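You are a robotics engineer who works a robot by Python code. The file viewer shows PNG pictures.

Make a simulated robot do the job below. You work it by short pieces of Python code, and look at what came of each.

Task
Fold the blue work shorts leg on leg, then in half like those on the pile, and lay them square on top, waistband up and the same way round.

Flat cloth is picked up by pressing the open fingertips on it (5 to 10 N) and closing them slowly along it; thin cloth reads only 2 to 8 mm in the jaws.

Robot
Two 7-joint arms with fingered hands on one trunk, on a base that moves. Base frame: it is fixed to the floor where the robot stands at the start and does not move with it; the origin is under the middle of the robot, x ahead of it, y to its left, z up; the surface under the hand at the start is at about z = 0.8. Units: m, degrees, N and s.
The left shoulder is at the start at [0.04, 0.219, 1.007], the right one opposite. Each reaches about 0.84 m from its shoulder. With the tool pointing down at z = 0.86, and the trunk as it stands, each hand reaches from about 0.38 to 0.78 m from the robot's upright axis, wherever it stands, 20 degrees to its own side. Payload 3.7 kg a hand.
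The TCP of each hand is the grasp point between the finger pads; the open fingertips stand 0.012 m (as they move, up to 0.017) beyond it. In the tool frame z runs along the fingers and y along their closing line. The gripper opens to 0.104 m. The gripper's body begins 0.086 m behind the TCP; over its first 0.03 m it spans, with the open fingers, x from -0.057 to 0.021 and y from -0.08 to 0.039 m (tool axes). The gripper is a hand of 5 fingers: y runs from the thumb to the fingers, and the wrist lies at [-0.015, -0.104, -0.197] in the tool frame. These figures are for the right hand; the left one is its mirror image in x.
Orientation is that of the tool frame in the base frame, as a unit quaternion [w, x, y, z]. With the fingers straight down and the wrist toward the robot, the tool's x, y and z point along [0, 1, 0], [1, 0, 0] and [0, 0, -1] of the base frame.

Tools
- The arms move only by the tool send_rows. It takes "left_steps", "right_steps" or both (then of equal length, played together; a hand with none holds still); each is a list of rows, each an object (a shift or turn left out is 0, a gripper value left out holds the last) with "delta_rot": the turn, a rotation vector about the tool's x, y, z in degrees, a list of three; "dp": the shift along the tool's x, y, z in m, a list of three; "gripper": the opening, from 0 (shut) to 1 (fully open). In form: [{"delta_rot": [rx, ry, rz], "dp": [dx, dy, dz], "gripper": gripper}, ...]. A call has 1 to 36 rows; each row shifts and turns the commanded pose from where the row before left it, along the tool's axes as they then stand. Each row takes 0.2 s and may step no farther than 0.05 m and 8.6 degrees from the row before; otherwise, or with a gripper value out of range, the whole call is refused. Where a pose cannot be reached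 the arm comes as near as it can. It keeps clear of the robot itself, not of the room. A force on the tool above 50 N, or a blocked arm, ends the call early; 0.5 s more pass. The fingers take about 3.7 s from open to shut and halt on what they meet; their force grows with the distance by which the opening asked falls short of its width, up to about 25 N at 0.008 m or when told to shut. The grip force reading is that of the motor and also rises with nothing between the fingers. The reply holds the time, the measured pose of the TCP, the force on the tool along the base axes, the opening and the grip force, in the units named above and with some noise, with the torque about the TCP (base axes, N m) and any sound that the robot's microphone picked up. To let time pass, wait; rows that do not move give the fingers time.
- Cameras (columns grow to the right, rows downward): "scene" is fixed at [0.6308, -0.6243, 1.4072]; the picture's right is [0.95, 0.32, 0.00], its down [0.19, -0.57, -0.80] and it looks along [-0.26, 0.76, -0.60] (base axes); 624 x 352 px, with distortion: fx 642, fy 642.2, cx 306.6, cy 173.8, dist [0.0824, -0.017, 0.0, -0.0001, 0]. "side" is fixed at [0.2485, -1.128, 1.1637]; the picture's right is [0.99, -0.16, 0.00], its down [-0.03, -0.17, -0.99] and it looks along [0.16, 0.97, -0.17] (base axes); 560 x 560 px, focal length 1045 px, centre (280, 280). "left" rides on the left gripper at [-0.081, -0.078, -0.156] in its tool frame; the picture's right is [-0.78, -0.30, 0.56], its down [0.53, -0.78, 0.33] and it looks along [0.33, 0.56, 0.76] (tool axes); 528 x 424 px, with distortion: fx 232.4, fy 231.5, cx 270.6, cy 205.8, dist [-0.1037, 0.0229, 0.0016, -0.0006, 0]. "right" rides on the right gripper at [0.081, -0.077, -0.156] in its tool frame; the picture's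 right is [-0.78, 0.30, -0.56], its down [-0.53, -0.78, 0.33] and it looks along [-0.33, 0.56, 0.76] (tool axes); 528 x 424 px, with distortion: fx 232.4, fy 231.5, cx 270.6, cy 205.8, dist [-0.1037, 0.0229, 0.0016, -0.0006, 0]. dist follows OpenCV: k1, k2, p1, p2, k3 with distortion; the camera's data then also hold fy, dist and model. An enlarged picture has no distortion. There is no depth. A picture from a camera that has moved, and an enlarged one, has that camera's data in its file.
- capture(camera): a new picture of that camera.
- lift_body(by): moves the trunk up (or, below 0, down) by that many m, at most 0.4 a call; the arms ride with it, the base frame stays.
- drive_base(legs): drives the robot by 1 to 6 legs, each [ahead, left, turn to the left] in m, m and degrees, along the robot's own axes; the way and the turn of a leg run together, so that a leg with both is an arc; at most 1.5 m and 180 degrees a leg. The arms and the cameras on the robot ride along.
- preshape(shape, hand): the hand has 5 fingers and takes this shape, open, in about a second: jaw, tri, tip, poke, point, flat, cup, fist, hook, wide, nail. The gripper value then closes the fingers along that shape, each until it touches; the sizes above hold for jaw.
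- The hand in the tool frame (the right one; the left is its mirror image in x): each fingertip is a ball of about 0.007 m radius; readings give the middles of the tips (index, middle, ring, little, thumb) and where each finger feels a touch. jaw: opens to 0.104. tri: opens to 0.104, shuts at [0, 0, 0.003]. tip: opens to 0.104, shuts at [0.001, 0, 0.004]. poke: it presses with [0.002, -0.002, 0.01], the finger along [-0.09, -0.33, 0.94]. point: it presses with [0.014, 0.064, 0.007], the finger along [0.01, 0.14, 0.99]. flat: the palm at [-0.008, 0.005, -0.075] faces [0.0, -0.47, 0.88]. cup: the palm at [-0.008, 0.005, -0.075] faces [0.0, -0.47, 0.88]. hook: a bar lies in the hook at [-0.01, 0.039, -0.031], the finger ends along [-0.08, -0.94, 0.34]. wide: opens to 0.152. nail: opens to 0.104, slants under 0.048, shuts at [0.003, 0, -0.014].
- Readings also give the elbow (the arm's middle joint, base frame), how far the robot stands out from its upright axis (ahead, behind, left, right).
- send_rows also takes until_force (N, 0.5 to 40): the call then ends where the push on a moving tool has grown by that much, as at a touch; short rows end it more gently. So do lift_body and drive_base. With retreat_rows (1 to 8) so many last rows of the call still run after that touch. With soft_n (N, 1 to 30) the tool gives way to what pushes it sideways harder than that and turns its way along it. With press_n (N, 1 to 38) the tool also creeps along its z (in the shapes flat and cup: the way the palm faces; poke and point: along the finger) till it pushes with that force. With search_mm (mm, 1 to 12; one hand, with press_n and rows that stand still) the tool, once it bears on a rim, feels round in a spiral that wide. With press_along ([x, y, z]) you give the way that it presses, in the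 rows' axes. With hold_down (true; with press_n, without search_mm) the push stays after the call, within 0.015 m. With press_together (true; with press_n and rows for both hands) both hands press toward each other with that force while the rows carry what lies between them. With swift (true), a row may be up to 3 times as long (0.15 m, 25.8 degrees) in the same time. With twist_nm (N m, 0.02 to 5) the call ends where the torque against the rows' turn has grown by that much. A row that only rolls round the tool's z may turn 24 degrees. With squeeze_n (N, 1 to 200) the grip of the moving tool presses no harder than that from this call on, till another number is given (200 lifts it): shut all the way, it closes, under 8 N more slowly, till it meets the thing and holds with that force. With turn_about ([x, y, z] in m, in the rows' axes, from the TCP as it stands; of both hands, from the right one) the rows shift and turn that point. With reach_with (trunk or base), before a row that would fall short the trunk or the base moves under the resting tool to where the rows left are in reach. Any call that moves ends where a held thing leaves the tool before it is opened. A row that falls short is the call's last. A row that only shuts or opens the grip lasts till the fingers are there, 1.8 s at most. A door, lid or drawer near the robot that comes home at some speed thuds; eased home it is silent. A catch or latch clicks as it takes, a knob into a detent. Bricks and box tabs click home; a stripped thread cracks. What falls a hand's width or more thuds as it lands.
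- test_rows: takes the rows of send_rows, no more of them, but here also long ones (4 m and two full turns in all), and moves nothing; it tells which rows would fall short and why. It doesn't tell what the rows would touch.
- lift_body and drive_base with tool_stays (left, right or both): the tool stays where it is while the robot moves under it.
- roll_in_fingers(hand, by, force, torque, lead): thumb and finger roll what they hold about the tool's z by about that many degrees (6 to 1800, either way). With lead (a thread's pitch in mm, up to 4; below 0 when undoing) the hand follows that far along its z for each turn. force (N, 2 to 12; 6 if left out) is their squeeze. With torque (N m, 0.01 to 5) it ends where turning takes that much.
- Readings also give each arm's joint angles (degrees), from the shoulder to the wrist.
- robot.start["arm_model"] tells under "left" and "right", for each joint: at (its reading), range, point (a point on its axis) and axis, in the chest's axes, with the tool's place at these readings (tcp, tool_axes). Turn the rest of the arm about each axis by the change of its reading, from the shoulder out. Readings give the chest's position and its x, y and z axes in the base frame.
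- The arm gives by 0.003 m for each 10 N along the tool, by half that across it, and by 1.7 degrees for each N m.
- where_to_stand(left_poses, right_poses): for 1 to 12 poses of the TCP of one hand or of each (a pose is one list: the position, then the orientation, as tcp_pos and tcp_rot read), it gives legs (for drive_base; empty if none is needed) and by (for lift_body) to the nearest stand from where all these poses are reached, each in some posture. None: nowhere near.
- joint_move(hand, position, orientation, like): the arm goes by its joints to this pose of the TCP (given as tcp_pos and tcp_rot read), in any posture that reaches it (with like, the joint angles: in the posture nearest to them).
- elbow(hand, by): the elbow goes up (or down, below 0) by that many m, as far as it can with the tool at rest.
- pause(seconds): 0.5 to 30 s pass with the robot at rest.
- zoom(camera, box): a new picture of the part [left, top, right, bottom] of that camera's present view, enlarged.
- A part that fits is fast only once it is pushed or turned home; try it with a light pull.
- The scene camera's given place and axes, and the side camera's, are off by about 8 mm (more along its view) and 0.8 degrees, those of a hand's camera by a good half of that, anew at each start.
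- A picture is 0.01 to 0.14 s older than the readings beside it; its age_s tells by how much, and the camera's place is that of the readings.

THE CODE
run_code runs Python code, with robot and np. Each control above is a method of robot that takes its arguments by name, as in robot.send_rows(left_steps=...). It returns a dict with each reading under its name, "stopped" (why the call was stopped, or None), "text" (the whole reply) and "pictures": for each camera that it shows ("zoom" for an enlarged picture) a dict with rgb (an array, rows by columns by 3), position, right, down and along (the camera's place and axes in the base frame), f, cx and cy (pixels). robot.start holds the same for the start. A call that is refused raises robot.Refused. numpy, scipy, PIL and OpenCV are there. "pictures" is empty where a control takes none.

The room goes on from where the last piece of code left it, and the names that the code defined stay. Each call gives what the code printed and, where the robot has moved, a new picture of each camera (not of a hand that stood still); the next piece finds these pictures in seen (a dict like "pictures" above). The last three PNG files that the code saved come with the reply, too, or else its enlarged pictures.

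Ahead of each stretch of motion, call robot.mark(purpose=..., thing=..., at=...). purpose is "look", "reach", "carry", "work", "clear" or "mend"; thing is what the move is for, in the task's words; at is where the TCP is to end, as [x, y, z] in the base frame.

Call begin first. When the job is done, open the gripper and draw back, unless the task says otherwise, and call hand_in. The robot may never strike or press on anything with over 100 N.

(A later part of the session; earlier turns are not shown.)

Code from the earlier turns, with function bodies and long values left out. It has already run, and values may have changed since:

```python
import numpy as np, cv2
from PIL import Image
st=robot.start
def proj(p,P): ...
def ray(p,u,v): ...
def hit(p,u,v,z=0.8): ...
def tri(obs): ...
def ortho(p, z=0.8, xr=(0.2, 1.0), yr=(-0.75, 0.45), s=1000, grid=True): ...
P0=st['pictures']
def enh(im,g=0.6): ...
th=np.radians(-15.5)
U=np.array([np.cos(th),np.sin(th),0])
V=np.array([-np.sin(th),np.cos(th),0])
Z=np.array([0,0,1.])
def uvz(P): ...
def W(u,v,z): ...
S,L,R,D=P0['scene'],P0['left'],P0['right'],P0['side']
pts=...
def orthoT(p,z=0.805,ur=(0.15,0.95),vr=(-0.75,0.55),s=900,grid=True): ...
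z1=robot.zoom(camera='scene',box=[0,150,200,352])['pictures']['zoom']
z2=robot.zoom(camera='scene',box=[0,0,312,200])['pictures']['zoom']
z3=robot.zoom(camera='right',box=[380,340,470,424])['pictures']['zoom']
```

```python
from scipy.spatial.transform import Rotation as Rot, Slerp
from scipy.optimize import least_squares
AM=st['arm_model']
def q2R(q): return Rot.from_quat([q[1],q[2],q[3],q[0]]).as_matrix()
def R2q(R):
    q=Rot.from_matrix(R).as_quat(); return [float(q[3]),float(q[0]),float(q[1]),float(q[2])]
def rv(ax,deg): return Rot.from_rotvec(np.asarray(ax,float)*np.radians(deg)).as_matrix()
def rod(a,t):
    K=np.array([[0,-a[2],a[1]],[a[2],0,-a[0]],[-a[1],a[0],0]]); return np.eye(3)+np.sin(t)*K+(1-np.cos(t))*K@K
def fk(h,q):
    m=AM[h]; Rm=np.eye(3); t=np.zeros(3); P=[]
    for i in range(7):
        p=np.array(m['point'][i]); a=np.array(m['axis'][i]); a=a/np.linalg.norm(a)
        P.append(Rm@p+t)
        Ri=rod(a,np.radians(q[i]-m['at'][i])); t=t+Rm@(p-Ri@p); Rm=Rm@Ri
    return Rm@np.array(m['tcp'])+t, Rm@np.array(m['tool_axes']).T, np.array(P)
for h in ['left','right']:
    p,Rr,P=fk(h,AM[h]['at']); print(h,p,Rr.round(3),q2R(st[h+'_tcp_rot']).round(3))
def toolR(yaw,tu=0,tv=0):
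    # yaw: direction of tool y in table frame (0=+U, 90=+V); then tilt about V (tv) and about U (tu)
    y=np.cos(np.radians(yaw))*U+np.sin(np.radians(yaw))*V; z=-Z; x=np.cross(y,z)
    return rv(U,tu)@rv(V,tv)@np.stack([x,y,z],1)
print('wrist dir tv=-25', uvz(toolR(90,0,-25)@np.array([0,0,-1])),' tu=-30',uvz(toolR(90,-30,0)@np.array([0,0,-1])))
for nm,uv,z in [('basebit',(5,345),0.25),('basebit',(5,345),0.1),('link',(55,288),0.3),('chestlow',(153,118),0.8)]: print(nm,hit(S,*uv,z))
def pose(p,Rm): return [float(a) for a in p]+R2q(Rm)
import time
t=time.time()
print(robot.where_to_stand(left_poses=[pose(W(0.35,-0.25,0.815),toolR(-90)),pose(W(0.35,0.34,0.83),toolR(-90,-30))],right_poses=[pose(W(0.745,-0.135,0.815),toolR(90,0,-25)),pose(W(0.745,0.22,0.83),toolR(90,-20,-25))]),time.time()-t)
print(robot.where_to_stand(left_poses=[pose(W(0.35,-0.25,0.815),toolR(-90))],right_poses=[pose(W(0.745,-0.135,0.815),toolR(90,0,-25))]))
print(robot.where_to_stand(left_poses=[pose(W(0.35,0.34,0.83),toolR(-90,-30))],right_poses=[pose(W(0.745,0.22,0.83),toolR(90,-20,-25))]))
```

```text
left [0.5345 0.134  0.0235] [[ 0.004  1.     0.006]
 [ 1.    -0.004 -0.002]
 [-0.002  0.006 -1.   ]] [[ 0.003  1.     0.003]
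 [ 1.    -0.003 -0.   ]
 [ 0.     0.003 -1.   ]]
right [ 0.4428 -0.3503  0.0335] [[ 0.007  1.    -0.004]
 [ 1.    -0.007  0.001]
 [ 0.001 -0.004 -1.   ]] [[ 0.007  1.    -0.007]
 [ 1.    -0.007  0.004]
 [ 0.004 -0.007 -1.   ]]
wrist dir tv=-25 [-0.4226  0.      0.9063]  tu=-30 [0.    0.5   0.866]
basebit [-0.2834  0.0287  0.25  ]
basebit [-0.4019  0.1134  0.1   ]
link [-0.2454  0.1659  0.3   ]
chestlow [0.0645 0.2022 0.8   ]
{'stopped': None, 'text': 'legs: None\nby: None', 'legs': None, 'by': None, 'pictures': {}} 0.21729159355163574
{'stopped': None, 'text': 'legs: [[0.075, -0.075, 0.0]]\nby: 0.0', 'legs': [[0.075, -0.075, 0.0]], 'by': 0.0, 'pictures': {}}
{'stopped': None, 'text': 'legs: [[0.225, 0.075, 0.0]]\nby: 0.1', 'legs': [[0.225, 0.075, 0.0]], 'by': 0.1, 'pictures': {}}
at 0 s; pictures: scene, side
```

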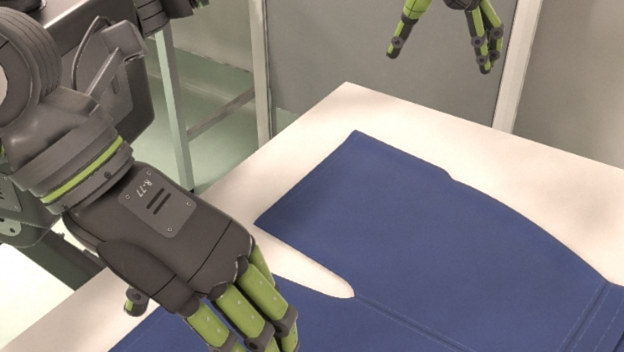

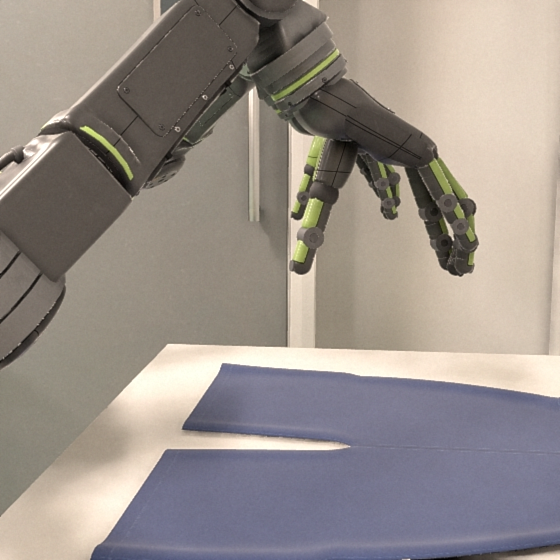

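```python
def chest(bu,bv,hd,lift=0):
    # base pose in table frame -> chest position/rotation in base frame
    return W(bu,bv,1.007+lift), rv(Z,hd-15.5)
def segd(a,b,c,d):
    t=np.linspace(0,1,9)[:,None]; A=a+(b-a)*t; B=c+(d-c)*t
    return np.min(np.linalg.norm(A[:,None]-B[None],axis=-1))
def caps(h,q):
    p,Rm,P=fk(h,q); sx=1 if h=='right' else -1
    cam=p+Rm@np.array([0.081*sx,-0.077,-0.156]); palm=p+Rm@np.array([-0.017*sx,-0.0,-0.10]); wr=P[5]
    return [(P[1],P[3],0.06),(P[3],wr,0.055),(wr,palm,0.05),(palm,p,0.035),(cam,cam,0.03)]
def chestd(cs):
    m=9
    for i,(a,b,r) in enumerate(cs):
        t=np.linspace(0.5 if i==0 else 0,1,6)[:,None]; A=a+(b-a)*t
        d=np.maximum(np.abs(A-np.array([0,0,-0.1]))-np.array([0.10,0.15,0.2]),0)
        m=min(m,np.linalg.norm(d,axis=1).min()-r)
    return m
def ik(h,p,Rm,base,q0,elb=None):
    cp,cR=chest(*base); pl=cR.T@(p-cp); Rl=cR.T@Rm
    rng=np.array(AM[h]['range']); q0=np.clip(q0,rng[:,0]+3,rng[:,1]-3); mid=rng.mean(1); half=(rng[:,1]-rng[:,0])/2
    def f(q):
        a,b,P=fk(h,q)
        return np.concatenate([(a-pl)*100,Rot.from_matrix(b@Rl.T).as_rotvec()*20,(q-q0)*0.0007,0.15*((q-mid)/half)**5])
    r=least_squares(f,q0,bounds=(rng[:,0]+2,rng[:,1]-2),x_scale=30,max_nfev=60)
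    a,b,P=fk(h,r.x)
    return r.x,np.linalg.norm(a-pl),np.degrees(np.linalg.norm(Rot.from_matrix(b@Rl.T).as_rotvec()))
def both(Lp,Rp,base,ql,qr,show=True):
    ql,el,al=ik('left',*Lp,base,ql); qr,er,ar=ik('right',*Rp,base,qr)
    cl,cr=caps('left',ql),caps('right',qr)
    dd=min(segd(a,b,c,d)-r-s for a,b,r in cl for c,d,s in cr)
    if show: print('L',ql.round(0),f'{el*1000:.0f}mm {al:.0f}d ch{chestd(cl):.2f}','R',qr.round(0),f'{er*1000:.0f}mm {ar:.0f}d ch{chestd(cr):.2f}',f'arms {dd:.2f}')
    return ql,qr
qL0=np.array(AM['left']['at']); qR0=np.array(AM['right']['at'])
vc=0.0425
def foldpose(s,uu,half,yaw,tv,tend):
    a=np.pi*s
    return W(uu,vc-half*np.cos(a),0.815+0.8*half*np.sin(a)),toolR(yaw,tend*s,tv)
for base0,base1 in [((0,0,15.5),(0,0.15,15.5)),((0,-0.08,30),(0,0.12,30)),((0.02,-0.1,35),(0.02,0.1,35))]:
    print(base0,base1)
    ql,qr=qL0,qR0
    for s in [0,0.25,0.5,0.5,0.75,1]:
        b=base0 if s<0.5 else base1
        ql,qr=both(foldpose(s,0.35,0.295,-90,0,-30),foldpose(s,0.74,0.178,90,-25,-20),b,ql,qr)
```

```text
(0, 0, 15.5) (0, 0.15, 15.5)
L [ 89. -21. -90.  76.  95. -49. -10.] 18mm 5d ch0.02 R [  88.   24. -145.    4. -162.  -76. -116.] 19mm 11d ch0.09 arms -0.05
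L [106.  -9. -77.  81. 115. -59. -15.] 0mm 0d ch0.03 R [  97.   20. -145.    4. -162.  -79. -110.] 20mm 20d ch0.09 arms -0.04
L [103.   1. -66.  86. 116. -64. -15.] 0mm 0d ch0.05 R [ 100.   23. -145.    4. -162.  -82. -110.] 19mm 26d ch0.09 arms 0.02
L [102.   1. -65.  86. 115. -65. -15.] 0mm 0d ch0.05 R [ 100.   23. -145.    4. -162.  -82. -110.] 19mm 26d ch0.09 arms 0.02
L [ 76.  32. -47. 104. 119. -76. -32.] 0mm 0d ch0.10 R [  96.   11. -145.    4. -162.  -72. -108.] 20mm 30d ch0.07 arms 0.18
L [ 45.  42. -39. 100. 120. -79. -63.] 0mm 0d ch0.11 R [ 107.   17. -145.   60. -162.  -15. -124.] 20mm 28d ch0.08 arms 0.24
(0, -0.08, 30) (0, 0.12, 30)
L [ 89. -21. -90.  81. 101. -50. -22.] 20mm 6d ch0.02 R [ 120.   60. -145.   91. -130.    8. -170.] 27mm 20d ch0.14 arms 0.07
L [105. -11. -76.  79. 123. -64. -29.] 0mm 0d ch0.03 R [ 132.   50. -145.   95. -118.   23. -170.] 34mm 25d ch0.13 arms 0.06
L [106.  -9. -68.  76. 127. -66. -30.] 0mm 0d ch0.03 R [ 139.   57. -145.  100. -121.   35. -170.] 49mm 32d ch0.14 arms 0.08
L [106.  -9. -68.  76. 127. -66. -30.] 0mm 0d ch0.03 R [ 139.   57. -145.  100. -121.   35. -170.] 49mm 32d ch0.14 arms 0.08
L [ 81.  17. -54.  88. 124. -82. -44.] 0mm 0d ch0.08 R [ 130.   38. -145.   91. -112.   29. -170.] 35mm 25d ch0.11 arms 0.15
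L [ 59.  26. -53.  81. 123. -86. -72.] 0mm 0d ch0.09 R [ 116.   28. -145.   81. -111.   25. -170.] 29mm 21d ch0.09 arms 0.18
(0.02, -0.1, 35) (0.02, 0.1, 35)
L [ 89. -21. -90.  86. 101. -50. -22.] 20mm 6d ch0.02 R [ 124.   68. -145.   99. -131.   17. -170.] 29mm 19d ch0.15 arms 0.05
L [105. -12. -75.  82. 124. -64. -30.] 0mm 0d ch0.03 R [ 136.   57. -145.  100. -117.   31. -170.] 34mm 23d ch0.14 arms 0.07
L [106. -10. -67.  79. 129. -67. -31.] 0mm 0d ch0.03 R [ 144.   62. -145.  105. -119.   45. -170.] 51mm 31d ch0.15 arms 0.09
L [106. -10. -67.  79. 128. -67. -31.] 0mm 0d ch0.03 R [ 144.   62. -145.  105. -119.   45. -170.] 51mm 31d ch0.15 arms 0.09
L [ 81.  15. -54.  87. 126. -84. -47.] 0mm 0d ch0.08 R [ 133.   43. -145.   95. -111.   35. -170.] 33mm 23d ch0.12 arms 0.15
L [ 61.  24. -56.  78. 125. -88. -75.] 0mm 0d ch0.09 R [ 119.   33. -145.   86. -110.   30. -170.] 26mm 18d ch0.10 arms 0.19
at 0 s; pictures: none, as the robot has not moved
```

```python
def run(assign,yawL,yawR,base0,base1,tvL,tvR,tL=-30,tR=-30,ql=qL0,qr=qR0):
    print(assign,yawL,yawR,base0,base1)
    for s,b in [(0,base0),(0.4,base0),(0.6,base1),(1,base1)]:
        if assign=='A': ql,qr=both(foldpose(s,0.35,0.295,yawL,tvL,tL),foldpose(s,0.74,0.178,yawR,tvR,tR),b,ql,qr)
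        else: ql,qr=both(foldpose(s,0.74,0.178,yawL,tvL,tL),foldpose(s,0.35,0.295,yawR,tvR,tR),b,ql,qr)
run('A',-90,-90,(0,-0.15,15.5),(0,0.15,15.5),0,-25)
run('A',-90,-90,(0.02,-0.15,15.5),(0.02,0.22,15.5),0,-30,tR=-15)
qRf=np.array([107.4,69.2,-65.2,104.4,85,-98.2,33.8])
run('A',-90,90,(0,-0.12,15.5),(0,0.15,15.5),0,-25,qr=qRf,tR=-15)
run('B',-90,-90,(0,-0.1,-30),(0,0.25,-30),-20,0)
run('B',-90,-90,(0,-0.05,-40),(0,0.3,-40),-20,0)
run('B',-90,90,(0,-0.05,-30),(0,0.25,-30),-20,0,qr=qRf,tR=-15)
```

```text
A -90 -90 (0, -0.15, 15.5) (0, 0.15, 15.5)
L [ 81.  -1. -81.  94.  90. -64. -13.] 0mm 0d ch0.05 R [  89.  -11. -109.    8. -115.   88.  -46.] 10mm 3d ch0.04 arms -0.09
L [ 93.  28. -54.  96. 122. -84. -26.] 0mm 0d ch0.10 R [  98.  -21.  -92.    9. -138.   94.  -51.] 53mm 17d ch0.02 arms -0.03
L [ 91.  13. -55.  96. 113. -72. -17.] 0mm 0d ch0.08 R [  98.  -10. -110.    8. -129.   98.  -62.] 8mm 2d ch0.04 arms -0.06
L [ 45.  42. -39. 100. 120. -79. -63.] 0mm 0d ch0.11 R [  83.  -20. -114.    8. -137.   93.  -50.] 46mm 14d ch0.02 arms 0.07
A -90 -90 (0.02, -0.15, 15.5) (0.02, 0.22, 15.5)
L [ 81.  -0. -81.  99.  88. -63.  -8.] 0mm 0d ch0.05 R [  91.   -5. -107.   25. -119.   93.  -34.] 0mm 0d ch0.05 arms -0.05
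L [ 92.  29. -52. 101. 123. -83. -23.] 0mm 0d ch0.10 R [  99.  -21.  -91.   10. -136.   95.  -45.] 37mm 12d ch0.02 arms -0.01
L [ 97.   6. -62.  96. 112. -63. -11.] 0mm 0d ch0.06 R [ 112.   17. -120.   55. -111.  100.  -38.] 0mm 0d ch0.07 arms 0.02
L [ 46.  40. -46. 110. 114. -68. -54.] 0mm 0d ch0.11 R [  85.  -15. -114.    8. -126.   93.  -44.] 4mm 1d ch0.03 arms 0.07
A -90 90 (0, -0.12, 15.5) (0, 0.15, 15.5)
L [ 83.  -6. -83.  90.  90. -62. -12.] 0mm 0d ch0.04 R [ 80.  27. -64.  44.  92. -61. -74.] 0mm 0d ch0.10 arms 0.01
L [ 93.  24. -54.  96. 120. -82. -23.] 0mm 0d ch0.09 R [101.  -2. -70.   8.  93. -68. -76.] 9mm 3d ch0.05 arms 0.07
L [ 91.  13. -55.  96. 113. -73. -17.] 0mm 0d ch0.08 R [ 99.  23. -73.  33.  95. -77. -75.] 0mm 0d ch0.09 arms 0.11
L [ 45.  42. -39. 100. 120. -79. -63.] 0mm 0d ch0.11 R [ 90.  -1. -76.   8.  90. -63. -79.] 2mm 0d ch0.05 arms 0.23
B -90 -90 (0, -0.1, -30) (0, 0.25, -30)
L [ 75.  44. -59.  58.  89. -64. -60.] 0mm 0d ch0.12 R [ 116.  -11. -112.   95.  -79.   97.  -23.] 0mm 0d ch0.02 arms 0.14
L [ 83.  59. -51.  56. 104. -77. -69.] 0mm 0d ch0.14 R [148. -21. -90.  76. -58. 108. -34.] 60mm 19d ch-0.03 arms 0.14
L [ 86.  32. -54.  47.  94. -62. -57.] 0mm 0d ch0.11 R [ 150.  -21. -109.   76.  -61.  113.  -47.] 6mm 2d ch-0.03 arms 0.12
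L [ 53.  47. -32.  60. 110. -55. -79.] 0mm 0d ch0.13 R [ 99. -21. -92.  95. -96. 113. -14.] 115mm 37d ch0.02 arms 0.05
B -90 -90 (0, -0.05, -40) (0, 0.3, -40)
L [ 74.  56. -62.  67.  90. -60. -52.] 0mm 0d ch0.14 R [ 114.  -12. -110.   91.  -86.   97.  -33.] 0mm 0d ch0.02 arms 0.16
L [ 78.  72. -49.  68. 106. -72. -62.] 0mm 0d ch0.16 R [152. -21. -90.  79. -60. 103. -41.] 55mm 18d ch-0.03 arms 0.14
L [ 85.  44. -58.  56.  94. -58. -48.] 0mm 0d ch0.12 R [ 145.  -21. -104.   75.  -72.  113.  -53.] 5mm 2d ch-0.03 arms 0.14
L [ 43.  59. -29.  70. 114. -46. -73.] 0mm 0d ch0.14 R [  98.  -21.  -92.  100. -104.  113.  -21.] 113mm 37d ch0.02 arms 0.05
B -90 90 (0, -0.05, -30) (0, 0.25, -30)
L [ 77.  37. -61.  53.  87. -63. -58.] 0mm 0d ch0.11 R [ 78.  25. -73.  92. 110. -81. -54.] 0mm 0d ch0.09 arms 0.23
L [ 83.  54. -52.  58. 101. -74. -64.] 0mm 0d ch0.14 R [114.  -7. -72.  72. 126. -84. -31.] 0mm 0d ch0.03 arms 0.14
L [ 86.  32. -53.  47.  93. -62. -57.] 0mm 0d ch0.11 R [113.   7. -75.  77. 128. -91. -40.] 0mm 0d ch0.05 arms 0.19
L [ 52.  46. -29.  60. 107. -57. -78.] 0mm 0d ch0.12 R [ 95. -21. -90.  78. 103. -67. -22.] 4mm 1d ch0.02 arms 0.02
at 0 s; pictures: none, as the robot has not moved
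```

```python
for b0,b1 in [((0,-0.14,23),(0,0.14,23)),((0.01,-0.15,24,0.05),(0.01,0.13,24,0.05)),((0.015,-0.14,20),(0.015,0.14,20))]:
    print(b0)
    ql,qr=qL0,qRf
    ql,qr=both((W(0.345,-0.25,0.815),toolR(-90)),(W(0.745,-0.135,0.815),toolR(90,6,-25)),b0,ql,qr)
    ql,qr=both((W(0.345,-0.14,1.0),toolR(-90,-10)),(W(0.745,-0.085,0.92),toolR(90,0,-25)),b0,ql,qr)
    ql,qr=both((W(0.345,0.14,1.0),toolR(-90,-10)),(W(0.745,0.195,0.92),toolR(90,0,-25)),b1,ql,qr)
    ql,qr=both((W(0.345,0.335,0.83),toolR(-90,-35)),(W(0.745,0.21,0.83),toolR(90,-15,-30)),b1,ql,qr)
b0=(0,-0.14,23)
cp,cR=chest(*b0)
for tgt in [W(0.745,-0.135,0.92),W(0.68,-0.17,0.96)]:
    qg,e,a=ik('right',tgt,toolR(90,6,-25),b0,qRf); print(qg.round(0),e,a)
    for s in np.linspace(0,1,9):
        q=qR0+(qg-qR0)*s; p,Rm,P=fk('right',q)
        cl,cr=caps('left',qL0),caps('right',q)
        print(uvz(cp+cR@p), uvz(cp+cR@P[3]), round(min(segd(a,b,c,d)-r-s_ for a,b,r in cl for c,d,s_ in cr),2))
```

```text
(0, -0.14, 23)
L [ 84. -10. -84.  88.  95. -61. -18.] 0mm 0d ch0.04 R [ 73.  39. -57.  55.  93. -58. -69.] 0mm 0d ch0.11 arms 0.03
L [ 94.   7. -62.  92. 115. -75. -23.] 0mm 0d ch0.07 R [ 90.  28. -63.  45.  88. -69. -63.] 0mm 0d ch0.10 arms 0.10
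L [ 94.   7. -63.  92. 115. -74. -23.] 0mm 0d ch0.07 R [ 90.  29. -63.  45.  89. -69. -63.] 0mm 0d ch0.10 arms 0.10
L [ 50.  33. -42.  92. 123. -83. -66.] 0mm 0d ch0.10 R [ 85.  24. -73.  47.  77. -64. -59.] 0mm 0d ch0.09 arms 0.25
(0.01, -0.15, 24, 0.05)
L [ 76.  -9. -86.  90.  88. -61. -19.] 0mm 0d ch0.04 R [ 68.  41. -59.  59.  94. -52. -69.] 0mm 0d ch0.12 arms 0.06
L [ 87.  10. -64.  99. 110. -72. -24.] 0mm 0d ch0.07 R [ 84.  33. -64.  54.  87. -63. -59.] 0mm 0d ch0.11 arms 0.12
L [ 88.  10. -65.  99. 111. -72. -24.] 0mm 0d ch0.07 R [ 84.  33. -64.  54.  87. -64. -59.] 0mm 0d ch0.11 arms 0.12
L [ 45.  34. -45.  89. 123. -83. -74.] 0mm 0d ch0.10 R [ 80.  26. -73.  52.  73. -60. -56.] 0mm 0d ch0.09 arms 0.25
(0.015, -0.14, 20)
L [ 83.  -6. -83.  94.  91. -62. -12.] 0mm 0d ch0.04 R [ 74.  37. -60.  57.  93. -57. -68.] 0mm 0d ch0.11 arms 0.04
L [ 93.  11. -61.  99. 113. -74. -18.] 0mm 0d ch0.07 R [ 90.  26. -64.  47.  89. -68. -61.] 0mm 0d ch0.09 arms 0.11
L [ 93.  11. -61.  99. 113. -74. -18.] 0mm 0d ch0.07 R [ 90.  26. -65.  47.  89. -68. -61.] 0mm 0d ch0.09 arms 0.11
L [ 44.  38. -37.  99. 123. -81. -64.] 0mm 0d ch0.11 R [ 86.  21. -74.  49.  77. -64. -58.] 0mm 0d ch0.09 arms 0.25
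[ 86.  38. -58.  52.  93. -68. -65.] 2.845227646247364e-06 0.0010113911164176558
[ 0.5445 -0.2894  1.0405] [ 0.3457 -0.5452  1.0551] 0.27
[ 0.5146 -0.1721  1.0848] [ 0.361  -0.5285  1.0544] 0.24
[ 0.4978 -0.1067  1.1875] [ 0.3754 -0.5108  1.0517] 0.15
[ 0.5402 -0.1077  1.2996] [ 0.3886 -0.4923  1.0471] 0.2
[ 0.6458 -0.1543  1.353 ] [ 0.4005 -0.473   1.0406] 0.29
[ 0.7696 -0.204   1.3062] [ 0.4109 -0.4532  1.0323] 0.32
[ 0.8468 -0.2186  1.1744] [ 0.4196 -0.433   1.0225] 0.32
[ 0.8357 -0.1881  1.0219] [ 0.4265 -0.4124  1.0112] 0.32
[ 0.745 -0.135  0.92 ] [ 0.4316 -0.3917  0.9987] 0.32
[ 87.  52. -60.  76.  96. -69. -52.] 1.426582607372649e-06 0.0006983620933383664
[ 0.5445 -0.2894  1.0405] [ 0.3457 -0.5452  1.0551] 0.27
[ 0.5037 -0.1756  1.0803] [ 0.3551 -0.5358  1.0526] 0.24
[ 0.4725 -0.1136  1.1786] [ 0.3641 -0.526   1.0491] 0.15
[ 0.4991 -0.1154  1.2901] [ 0.3727 -0.516   1.0445] 0.18
[ 0.5911 -0.1594  1.3497] [ 0.3809 -0.5058  1.0389] 0.27
[ 0.7066 -0.2057  1.3156] [ 0.3884 -0.4954  1.0323] 0.31
[ 0.7812 -0.2217  1.1989] [ 0.3954 -0.4849  1.0248] 0.32
[ 0.7708 -0.2019  1.0579] [ 0.4016 -0.4743  1.0164] 0.32
[ 0.68 -0.17  0.96] [ 0.4071 -0.4636  1.0072] 0.31
at 0 s; pictures: none, as the robot has not moved
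```

```python
last=st
def keep(r):
    global last
    last=r; return r
def state(r=None):
    r=r or last
    for h in ['left','right']:
        if h+'_tcp_pos' in r:
            Rm=q2R(r[h+'_tcp_rot'])
            print(h,'uvz',uvz(r[h+'_tcp_pos']),'y',uvz(Rm[:,1]).round(2),'z',uvz(Rm[:,2]).round(2),'F',uvz(r[h+'_wrist_force']).round(1),'w',r[h+'_grip_width'],'gf',r[h+'_gripper_force'],'q',r[h+'_joint angles'])
    b=r.get('robot x, y, heading')
    if b is not None: print('base',uvz([b[0],b[1],0])[:2],round(b[2]+15.5,1),'chest z',r['chest position'][2],'t',r['clock'],'stopped',r['stopped'])
def leg_to(bu,bv,hd):
    b=last['robot x, y, heading']; d=W(bu,bv,0)-np.array([b[0],b[1],0]); turn=hd-15.5-b[2]
    a=np.radians(turn); k=1 if abs(a)<1e-6 else (a/2)/np.sin(a/2)
    dl=rv(Z,-(b[2]+turn/2))@d*k
    return [float(dl[0]),float(dl[1]),float(turn)]
lg=leg_to(0.01,-0.15,24); print(lg)
robot.mark(purpose='reach',thing='blue work shorts',at=[float(a) for a in W(0.745,-0.135,0.815)])
r=keep(robot.drive_base(legs=[lg])); print(r['text']); state()
```

```text
[-0.040641129273372635, -0.1469886078343208, 8.3]
clock: 1.9
left_tcp_pos: [0.4822, 0.0583, 1.0289]
left_tcp_rot: [0.001, 0.654, 0.756, 0.002]
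left_wrist_force: [-0.1, -0.1, -0.1]
left_ft_torque: [0.02, -0.03, 0.0]
left_grip_width: 0.1035
left_gripper_force: 0.0
left_shape: jaw
left_fingertips: [[-0.0062, 0.0584, 0.0028], [0.0104, 0.0593, 0.0044], [0.0279, 0.0605, -0.0005], [0.0432, 0.0572, -0.0191], [-0.0001, -0.0591, 0.0013]]
left_joint angles: [106.5, 32.9, -71.6, 91.8, 72.9, -97.0, 54.9]
left_elbow: [0.2151, 0.2661, 1.0922]
right_tcp_pos: [0.4636, -0.4337, 1.0372]
right_tcp_rot: [-0.005, 0.655, 0.755, -0.002]
right_wrist_force: [0.0, -0.1, -0.1]
right_ft_torque: [0.02, 0.0, 0.01]
right_grip_width: 0.1037
right_gripper_force: 0.0
right_shape: jaw
right_fingertips: [[0.0064, 0.0581, 0.0023], [-0.0105, 0.0591, 0.0037], [-0.0281, 0.0594, -0.0008], [-0.0429, 0.0572, -0.0194], [-0.0004, -0.0593, 0.0016]]
right_joint angles: [107.3, 69.2, -65.2, 104.3, -95.0, 98.2, -146.3]
right_elbow: [0.206, -0.6299, 1.0539]
trunk travel left (down, up): [-0.244, 0.227]
robot x, y, heading: [-0.0313, -0.152, 8.7]
stands out: [0.61, 0.42, 0.45, 0.58]
chest position: [-0.0278, -0.1515, 1.007]
chest axes: [[0.989, 0.1479, -0.0011], [-0.1479, 0.989, 0.0018], [0.0014, -0.0016, 1.0]]
left uvz [0.4491 0.185  1.0289] y [0.92 0.4  0.  ] z [ 0.  0. -1.] F [-0.1 -0.1 -0.1] w 0.1035 gf 0.0 q [106.5, 32.9, -71.6, 91.8, 72.9, -97.0, 54.9]
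right uvz [ 0.5626 -0.294   1.0372] y [ 0.92  0.4  -0.01] z [-0.01  0.   -1.  ] F [ 0.  -0.1 -0.1] w 0.1037 gf 0.0 q [107.3, 69.2, -65.2, 104.3, -95.0, 98.2, -146.3]
base [ 0.0105 -0.1548] 24.2 chest z 1.007 t 1.9 stopped None
at 2 s; pictures: scene, right, left, side
```

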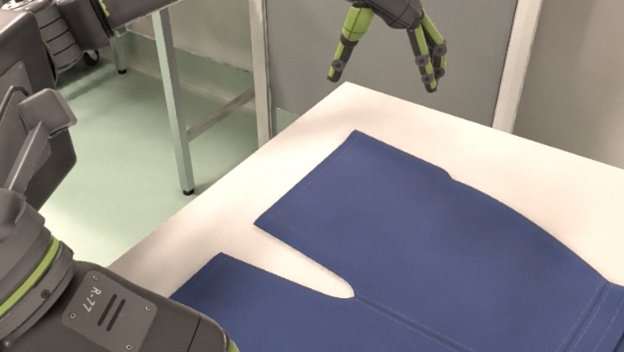

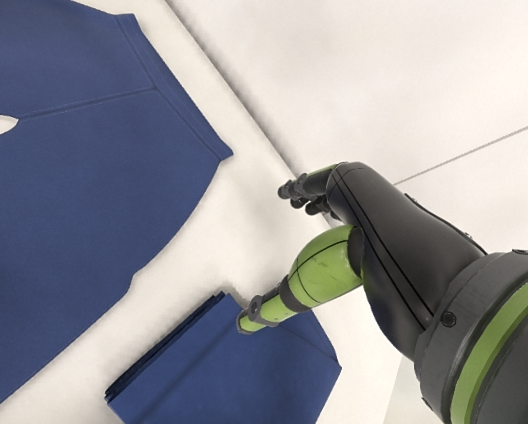

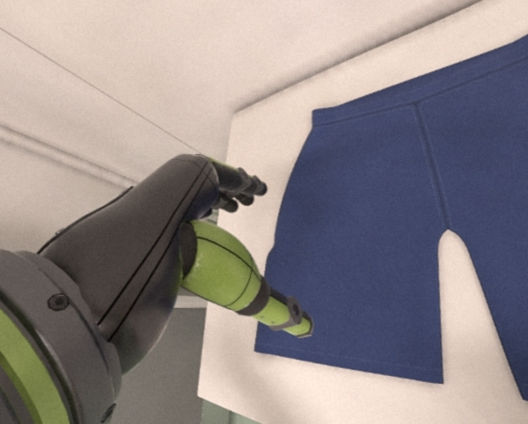

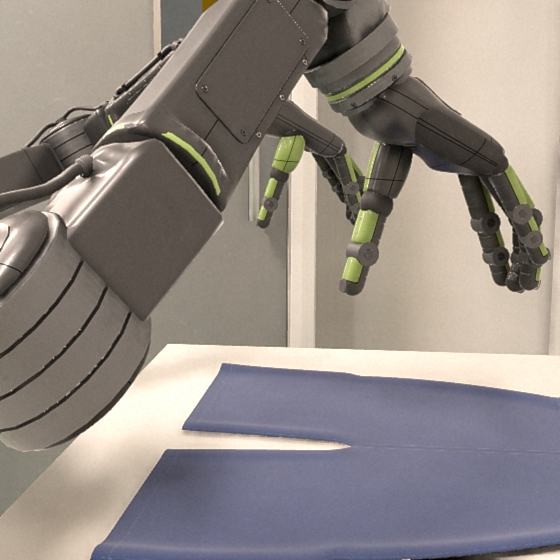

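```python
P1=dict(seen)
R1=P1['right']; L1=P1['left']
zp=robot.zoom(camera='right',box=[90,260,370,424])['pictures']['zoom']; ZP1=zp
Image.fromarray(enh(zp['rgb'],0.55)).resize((zp['rgb'].shape[1]*2,zp['rgb'].shape[0]*2),Image.LANCZOS).save('z1.png')
zq=robot.zoom(camera='right',box=[170,110,270,190])['pictures']['zoom']; ZQ1=zq
Image.fromarray(enh(zq['rgb'],0.6)).save('z2.png')
Image.fromarray(orthoT(R1,z=0.805,ur=(0.25,0.95),vr=(-0.75,0.3),s=1100)).save('z3.png')
for k,o in {'farfold':[(R,370,343),(R1,341.5,367.5)],'nearbot':[(R,186.5,401),(R1,104.5,394)],'neartop':[(R,197,409.5),(R1,108.5,403)],'Rw':[(R,250.5,163),(R1,233,153.5)],'crotch':[(R,49.5,162),(R1,19,120),(L1,447,229),(L,522,221.5)]}.items():
    X,e=tri(o); print(k,uvz(X),np.round(e,4))
```

```text
farfold [ 0.6557 -0.6227  0.8345] [0.0005 0.0005]
nearbot [ 0.387  -0.3386  0.7957] [0.0003 0.0003]
neartop [ 0.3904 -0.3418  0.8318] [0.0003 0.0003]
Rw [ 0.78   -0.1547  0.8095] [0.0007 0.0007]
crotch [0.5019 0.043  0.8037] [0.002  0.002  0.003  0.0016]
at 2 s; pictures: z1.png, z2.png, z3.png
```

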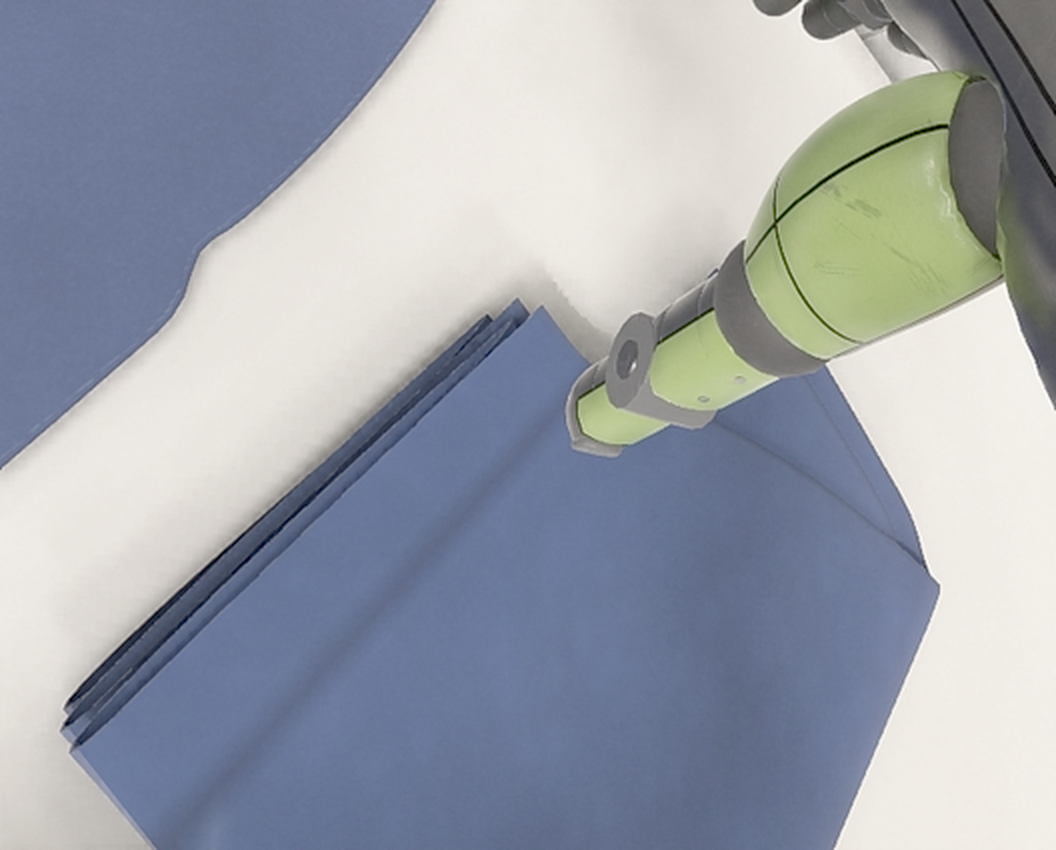

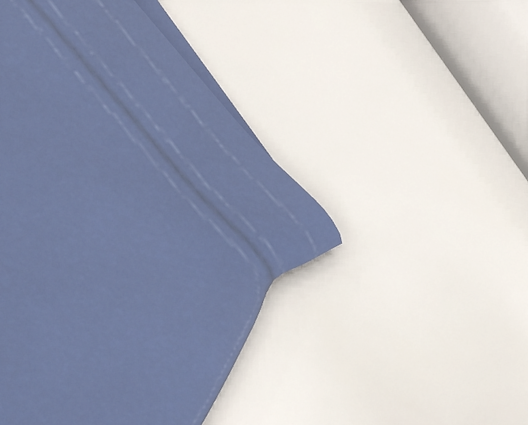

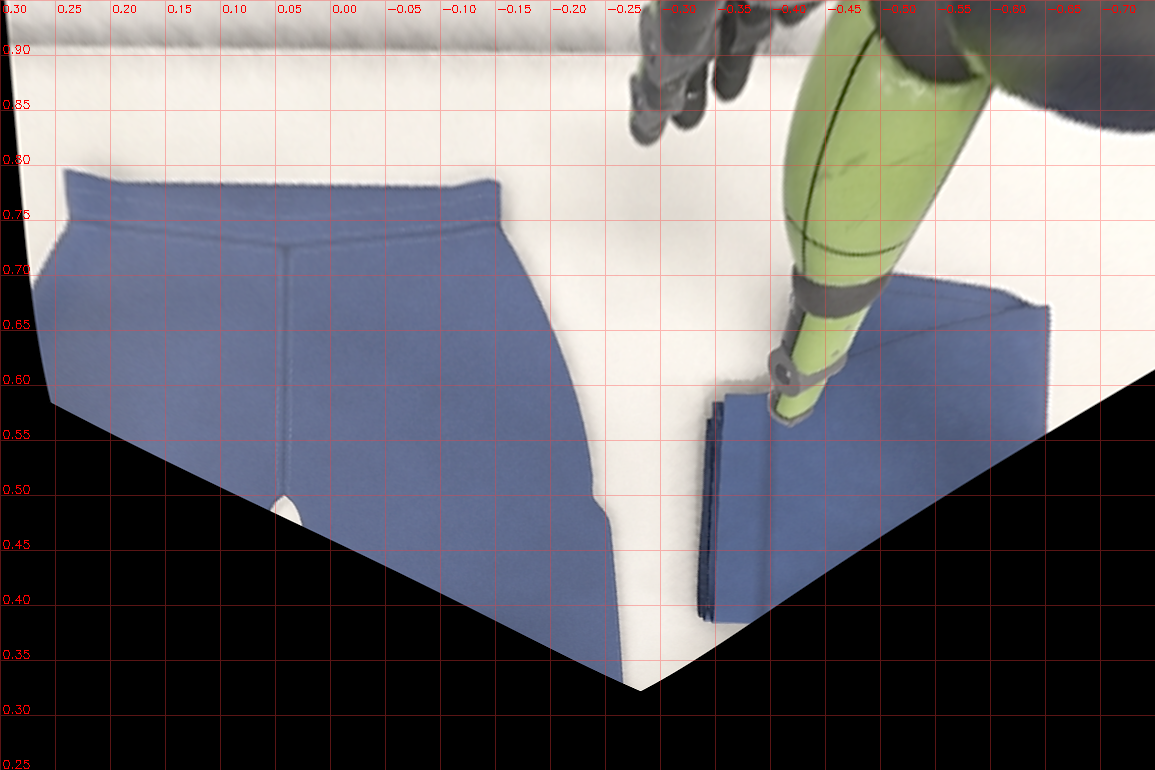

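```python
def basenow():
    b=last['robot x, y, heading']; c=last['chest position']; q=uvz([c[0],c[1],0]); return (q[0],q[1],b[2]+15.5,c[2]-1.007)
tgt=W(0.66,-0.165,0.96); Rt=toolR(85,6,-22)
qg,e,a=ik('right',tgt,Rt,basenow(),np.array([80,50,-58,75,95,-62,-55.])); print(qg.round(0),e,a)
robot.mark(purpose='reach',thing='blue work shorts',at=[float(a) for a in W(0.745,-0.135,0.815)])
try:
    r=keep(robot.joint_move(hand='right',position=[float(a) for a in tgt],orientation=R2q(Rt),like=[float(a) for a in qg])); state()
except robot.Refused as ex: print('refused',ex)
```

```text
[ 86.  56. -60.  86.  93. -68. -38.] 3.3563293219281973e-07 0.00011701133637423594
left uvz [0.4488 0.1863 1.0284] y [0.92 0.4  0.  ] z [ 0.  0. -1.] F [-0.1  0.1  0. ] w 0.1035 gf 0.0 q [106.5, 33.0, -71.6, 92.1, 72.9, -97.0, 55.0]
right uvz [ 0.6599 -0.1655  0.9607] y [0.08 0.99 0.14] z [ 0.37  0.1  -0.92] F [-0.3  0.1  0.2] w 0.1037 gf 0.1 q [83.9, 55.1, -56.6, 86.6, 92.0, -69.3, -37.5]
base [ 0.0105 -0.1548] 24.2 chest z 1.0078 t 8.4 stopped None
at 8 s; pictures: scene, right, side
```

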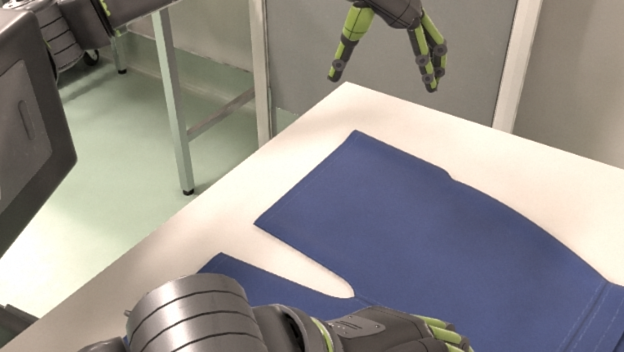

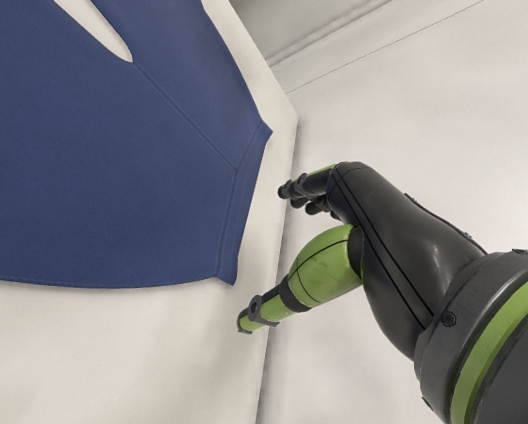

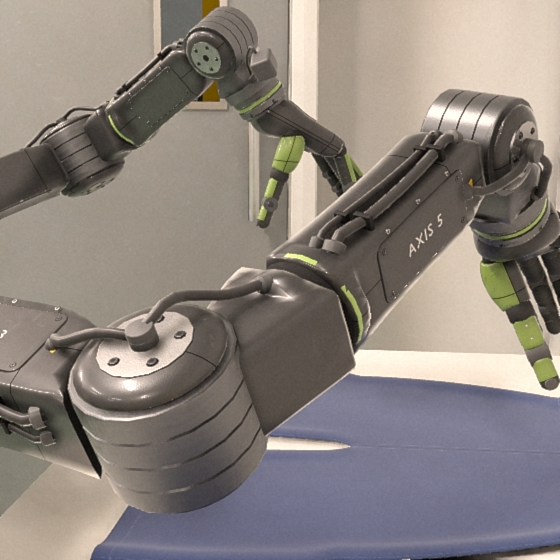

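```python
from scipy.interpolate import CubicSpline, PchipInterpolator
from scipy.spatial.transform import RotationSpline
def cur(h): return np.array(last[h+'_tcp_pos'],float),q2R(last[h+'_tcp_rot'])
def mkrows(poses,p0,R0,grips=None):
    rows=[]
    for i,(p,Rm) in enumerate(poses):
        row={'dp':[float(a) for a in R0.T@(p-p0)],'delta_rot':[float(a) for a in np.degrees(Rot.from_matrix(R0.T@Rm).as_rotvec())]}
        if grips is not None and grips[i] is not None: row['gripper']=float(np.clip(grips[i],0,1))
        rows.append(row); p0,R0=p,Rm
    return rows
def ease(t,k=0.6): return (1-k)*t+k*(t*t*(3-2*t))
def path(h,wps,n,g=None,start=None,ts=None,k=0.6):
    p0,R0=start or cur(h)
    Ps=np.array([p0]+[w[0] for w in wps]); Rs=Rot.from_matrix(np.array([R0]+[w[1] for w in wps]))
    if ts is None:
        d=np.linalg.norm(np.diff(Ps,axis=0),axis=1)+0.15*np.array([(Rs[i].inv()*Rs[i+1]).magnitude() for i in range(len(wps))])+1e-6
        ts=np.concatenate([[0],np.cumsum(d)])/d.sum()
    sp=PchipInterpolator(ts,Ps); sl=Slerp(ts,Rs)
    tt=np.clip(ease(np.arange(1,n+1)/n,k),0,1)
    poses=[(sp(t),sl([t]).as_matrix()[0]) for t in tt]
    grips=None
    if g is not None: grips=list(np.linspace(g[0],g[1],n+1)[1:])
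    rows=mkrows(poses,p0,R0,grips)
    mx=max(np.linalg.norm(r['dp']) for r in rows); mr=max(np.linalg.norm(r['delta_rot']) for r in rows)
    assert mx<=0.05 and mr<=8.6,(mx,mr)
    return rows
R2=seen['right']
for k,o in {'Rw':[(R,250.5,163),(R1,233,153.5),(R2,234,285.5)],'Rws':[(R,241,171),(R1,220,162),(R2,215,277.5)],'crotch':[(R,49.5,162),(R1,19,120),(R2,132,62.5)]}.items():
    X,e=tri(o); print(k,uvz(X),np.round(e,4))
RL=toolR(-90); RR=toolR(90,6,-25)
lr=path('left',[(W(0.39,-0.05,0.99),toolR(-40)),(W(0.345,-0.258,0.875),RL)],22,g=(1,0.45))
rr=path('right',[(W(0.745,-0.14,0.865),RR)],22,g=(1,0.45))
t=robot.test_rows(left_steps=lr,right_steps=rr); print(t['text'])
lr2=lr+mkrows([(W(0.345,-0.258,0.812),RL)],W(0.345,-0.258,0.875),RL); rr2=rr+mkrows([(W(0.745,-0.14,0.812),RR)],W(0.745,-0.14,0.865),RR)
print(robot.test_rows(left_steps=lr2,right_steps=rr2)['text'])
print(uvz(last['right_elbow']))
```

```text
Rw [ 0.767  -0.156   0.8249] [0.0017 0.0025 0.0018]
Rws [ 0.7363 -0.1555  0.8167] [0.0018 0.0037 0.0022]
crotch [0.4987 0.0355 0.816 ] [0.0017 0.003  0.0016]
every row is in reach
left fingertips at the last pose, as now bent (base frame): [[0.241, -0.395, 0.873], [0.257, -0.4, 0.872], [0.273, -0.406, 0.876], [0.288, -0.407, 0.895], [0.278, -0.283, 0.874]]
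right fingertips at the last pose, as now bent (base frame): [[0.692, -0.277, 0.865], [0.708, -0.281, 0.871], [0.721, -0.286, 0.882], [0.725, -0.291, 0.905], [0.666, -0.391, 0.857]]
every row is in reach
left fingertips at the last pose, as now bent (base frame): [[0.241, -0.395, 0.81], [0.257, -0.4, 0.809], [0.273, -0.406, 0.813], [0.288, -0.407, 0.832], [0.278, -0.283, 0.811]]
right fingertips at the last pose, as now bent (base frame): [[0.692, -0.277, 0.812], [0.708, -0.281, 0.818], [0.721, -0.286, 0.829], [0.725, -0.292, 0.852], [0.666, -0.391, 0.804]]
[ 0.4182 -0.486   0.9991]
at 8 s; pictures: scene, side
```

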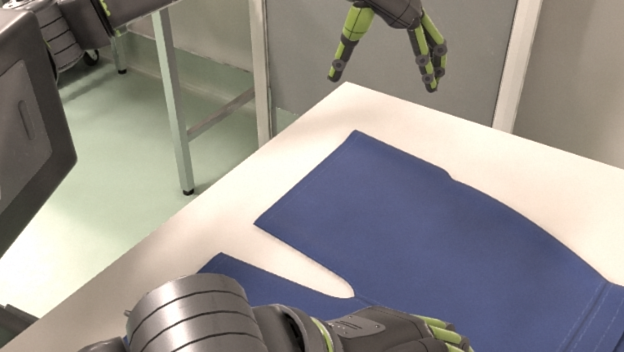

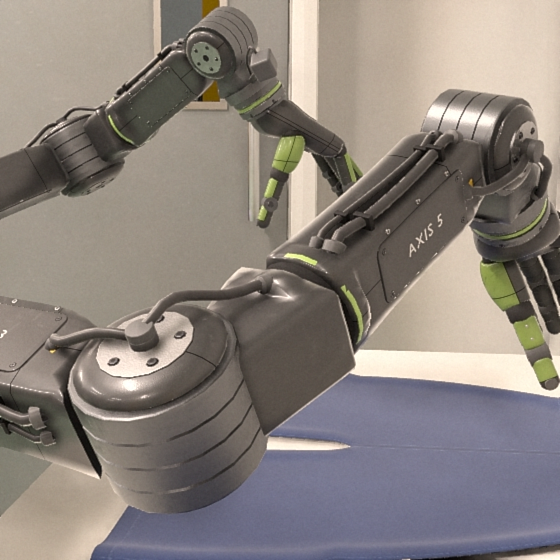

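```python
robot.mark(purpose='reach',thing='blue work shorts',at=[float(a) for a in W(0.345,-0.258,0.815)])
r=keep(robot.send_rows(left_steps=lr,right_steps=rr)); state()
print(r['left_fingertips'],r['right_fingertips'],uvz(r['right_elbow']),uvz(r['left_elbow']))
```

```text
left uvz [ 0.3437 -0.2576  0.8761] y [ 0. -1.  0.] z [ 0.  0. -1.] F [0.1 0.1 0.1] w 0.0468 gf 0.1 q [95.6, -9.0, -82.5, 91.1, 104.5, -60.4, -15.0]
right uvz [ 0.7456 -0.1408  0.8642] y [0.  1.  0.1] z [ 0.42  0.09 -0.9 ] F [-0.3  0.1  0.2] w 0.047 gf 0.1 q [77.6, 42.6, -57.7, 62.6, 91.0, -62.1, -60.9]
base [ 0.0105 -0.1548] 24.2 chest z 1.0065 t 14.0 stopped None
[[-0.0053, 0.0299, 0.0035], [0.0114, 0.0312, 0.0042], [0.0271, 0.0311, 0.0006], [0.0431, 0.0325, -0.012], [0.0002, -0.0308, 0.0029]] [[0.006, 0.0309, 0.0038], [-0.0112, 0.0314, 0.0045], [-0.0271, 0.0312, -0.0002], [-0.043, 0.0326, -0.0126], [0.0003, -0.0307, 0.0033]] [ 0.44   -0.4228  0.9648] [0.2689 0.1263 1.04  ]
at 14 s; pictures: scene, right, left, side
```

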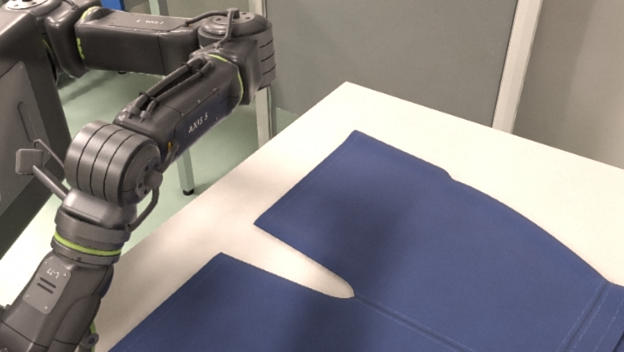

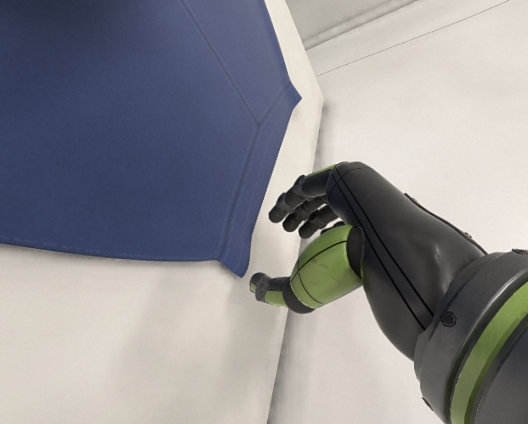

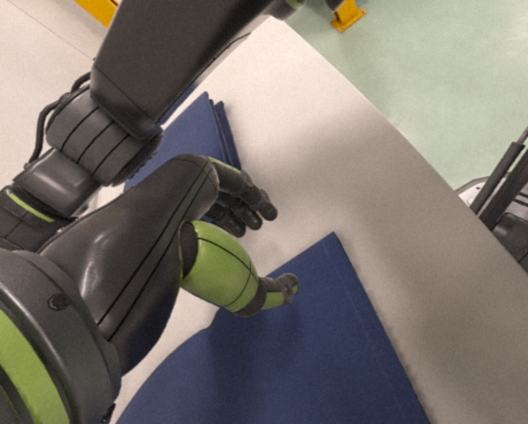

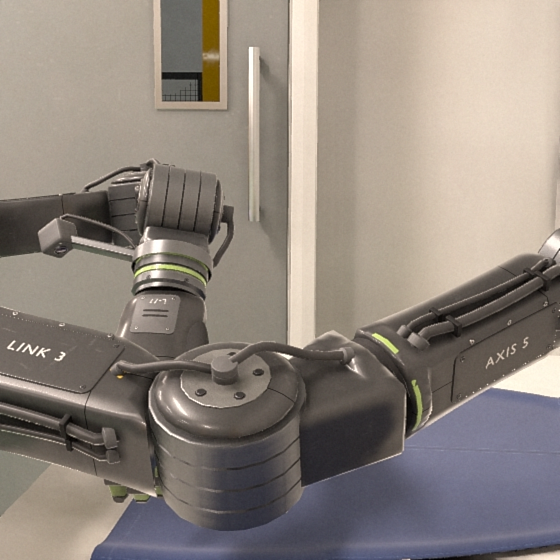

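```python
P3=dict(seen); R3=P3['right']; L3=P3['left']; r3=last
def tips(h,r=None):
    r=r or last; return np.array(r[h+'_tcp_pos'])+np.array(r[h+'_fingertips'])@q2R(r[h+'_tcp_rot']).T
def draw(p,pts,sc=2,g=0.6,rad=None):
    im=np.ascontiguousarray(np.array(Image.fromarray(enh(p['rgb'],g)).resize((p['rgb'].shape[1]*sc,p['rgb'].shape[0]*sc),Image.LANCZOS)))
    for X,col in pts:
        uv=proj(p,X)
        if np.isfinite(uv).all():
            c=(int((uv[0]+0.5)*sc),int((uv[1]+0.5)*sc)); rr_=int(0.007*p['f']/((X-p['position'])@p['along'])*sc)
            cv2.circle(im,c,max(rr_,2),col,1); cv2.circle(im,c,1,col,-1)
    return im
ZR3=robot.zoom(camera='right',box=[190,170,330,310])['pictures']['zoom']
ZL3=robot.zoom(camera='left',box=[220,180,380,330])['pictures']['zoom']
for h,zp in [('right',ZR3),('left',ZL3)]:
    T=tips(h); pts=[(x,(255,0,0)) for x in T]+[(np.array([x[0],x[1],0.807]),(255,255,0)) for x in T[[0,1,4]]]
    Image.fromarray(draw(zp,pts)).save(f'z_{h}.png')
Image.fromarray(orthoT(L3,z=0.805,ur=(0.0,0.7),vr=(-0.9,0.0),s=1200)).save('z3.png')
```

```text
at 14 s; pictures: z_right.png, z_left.png, z3.png
```

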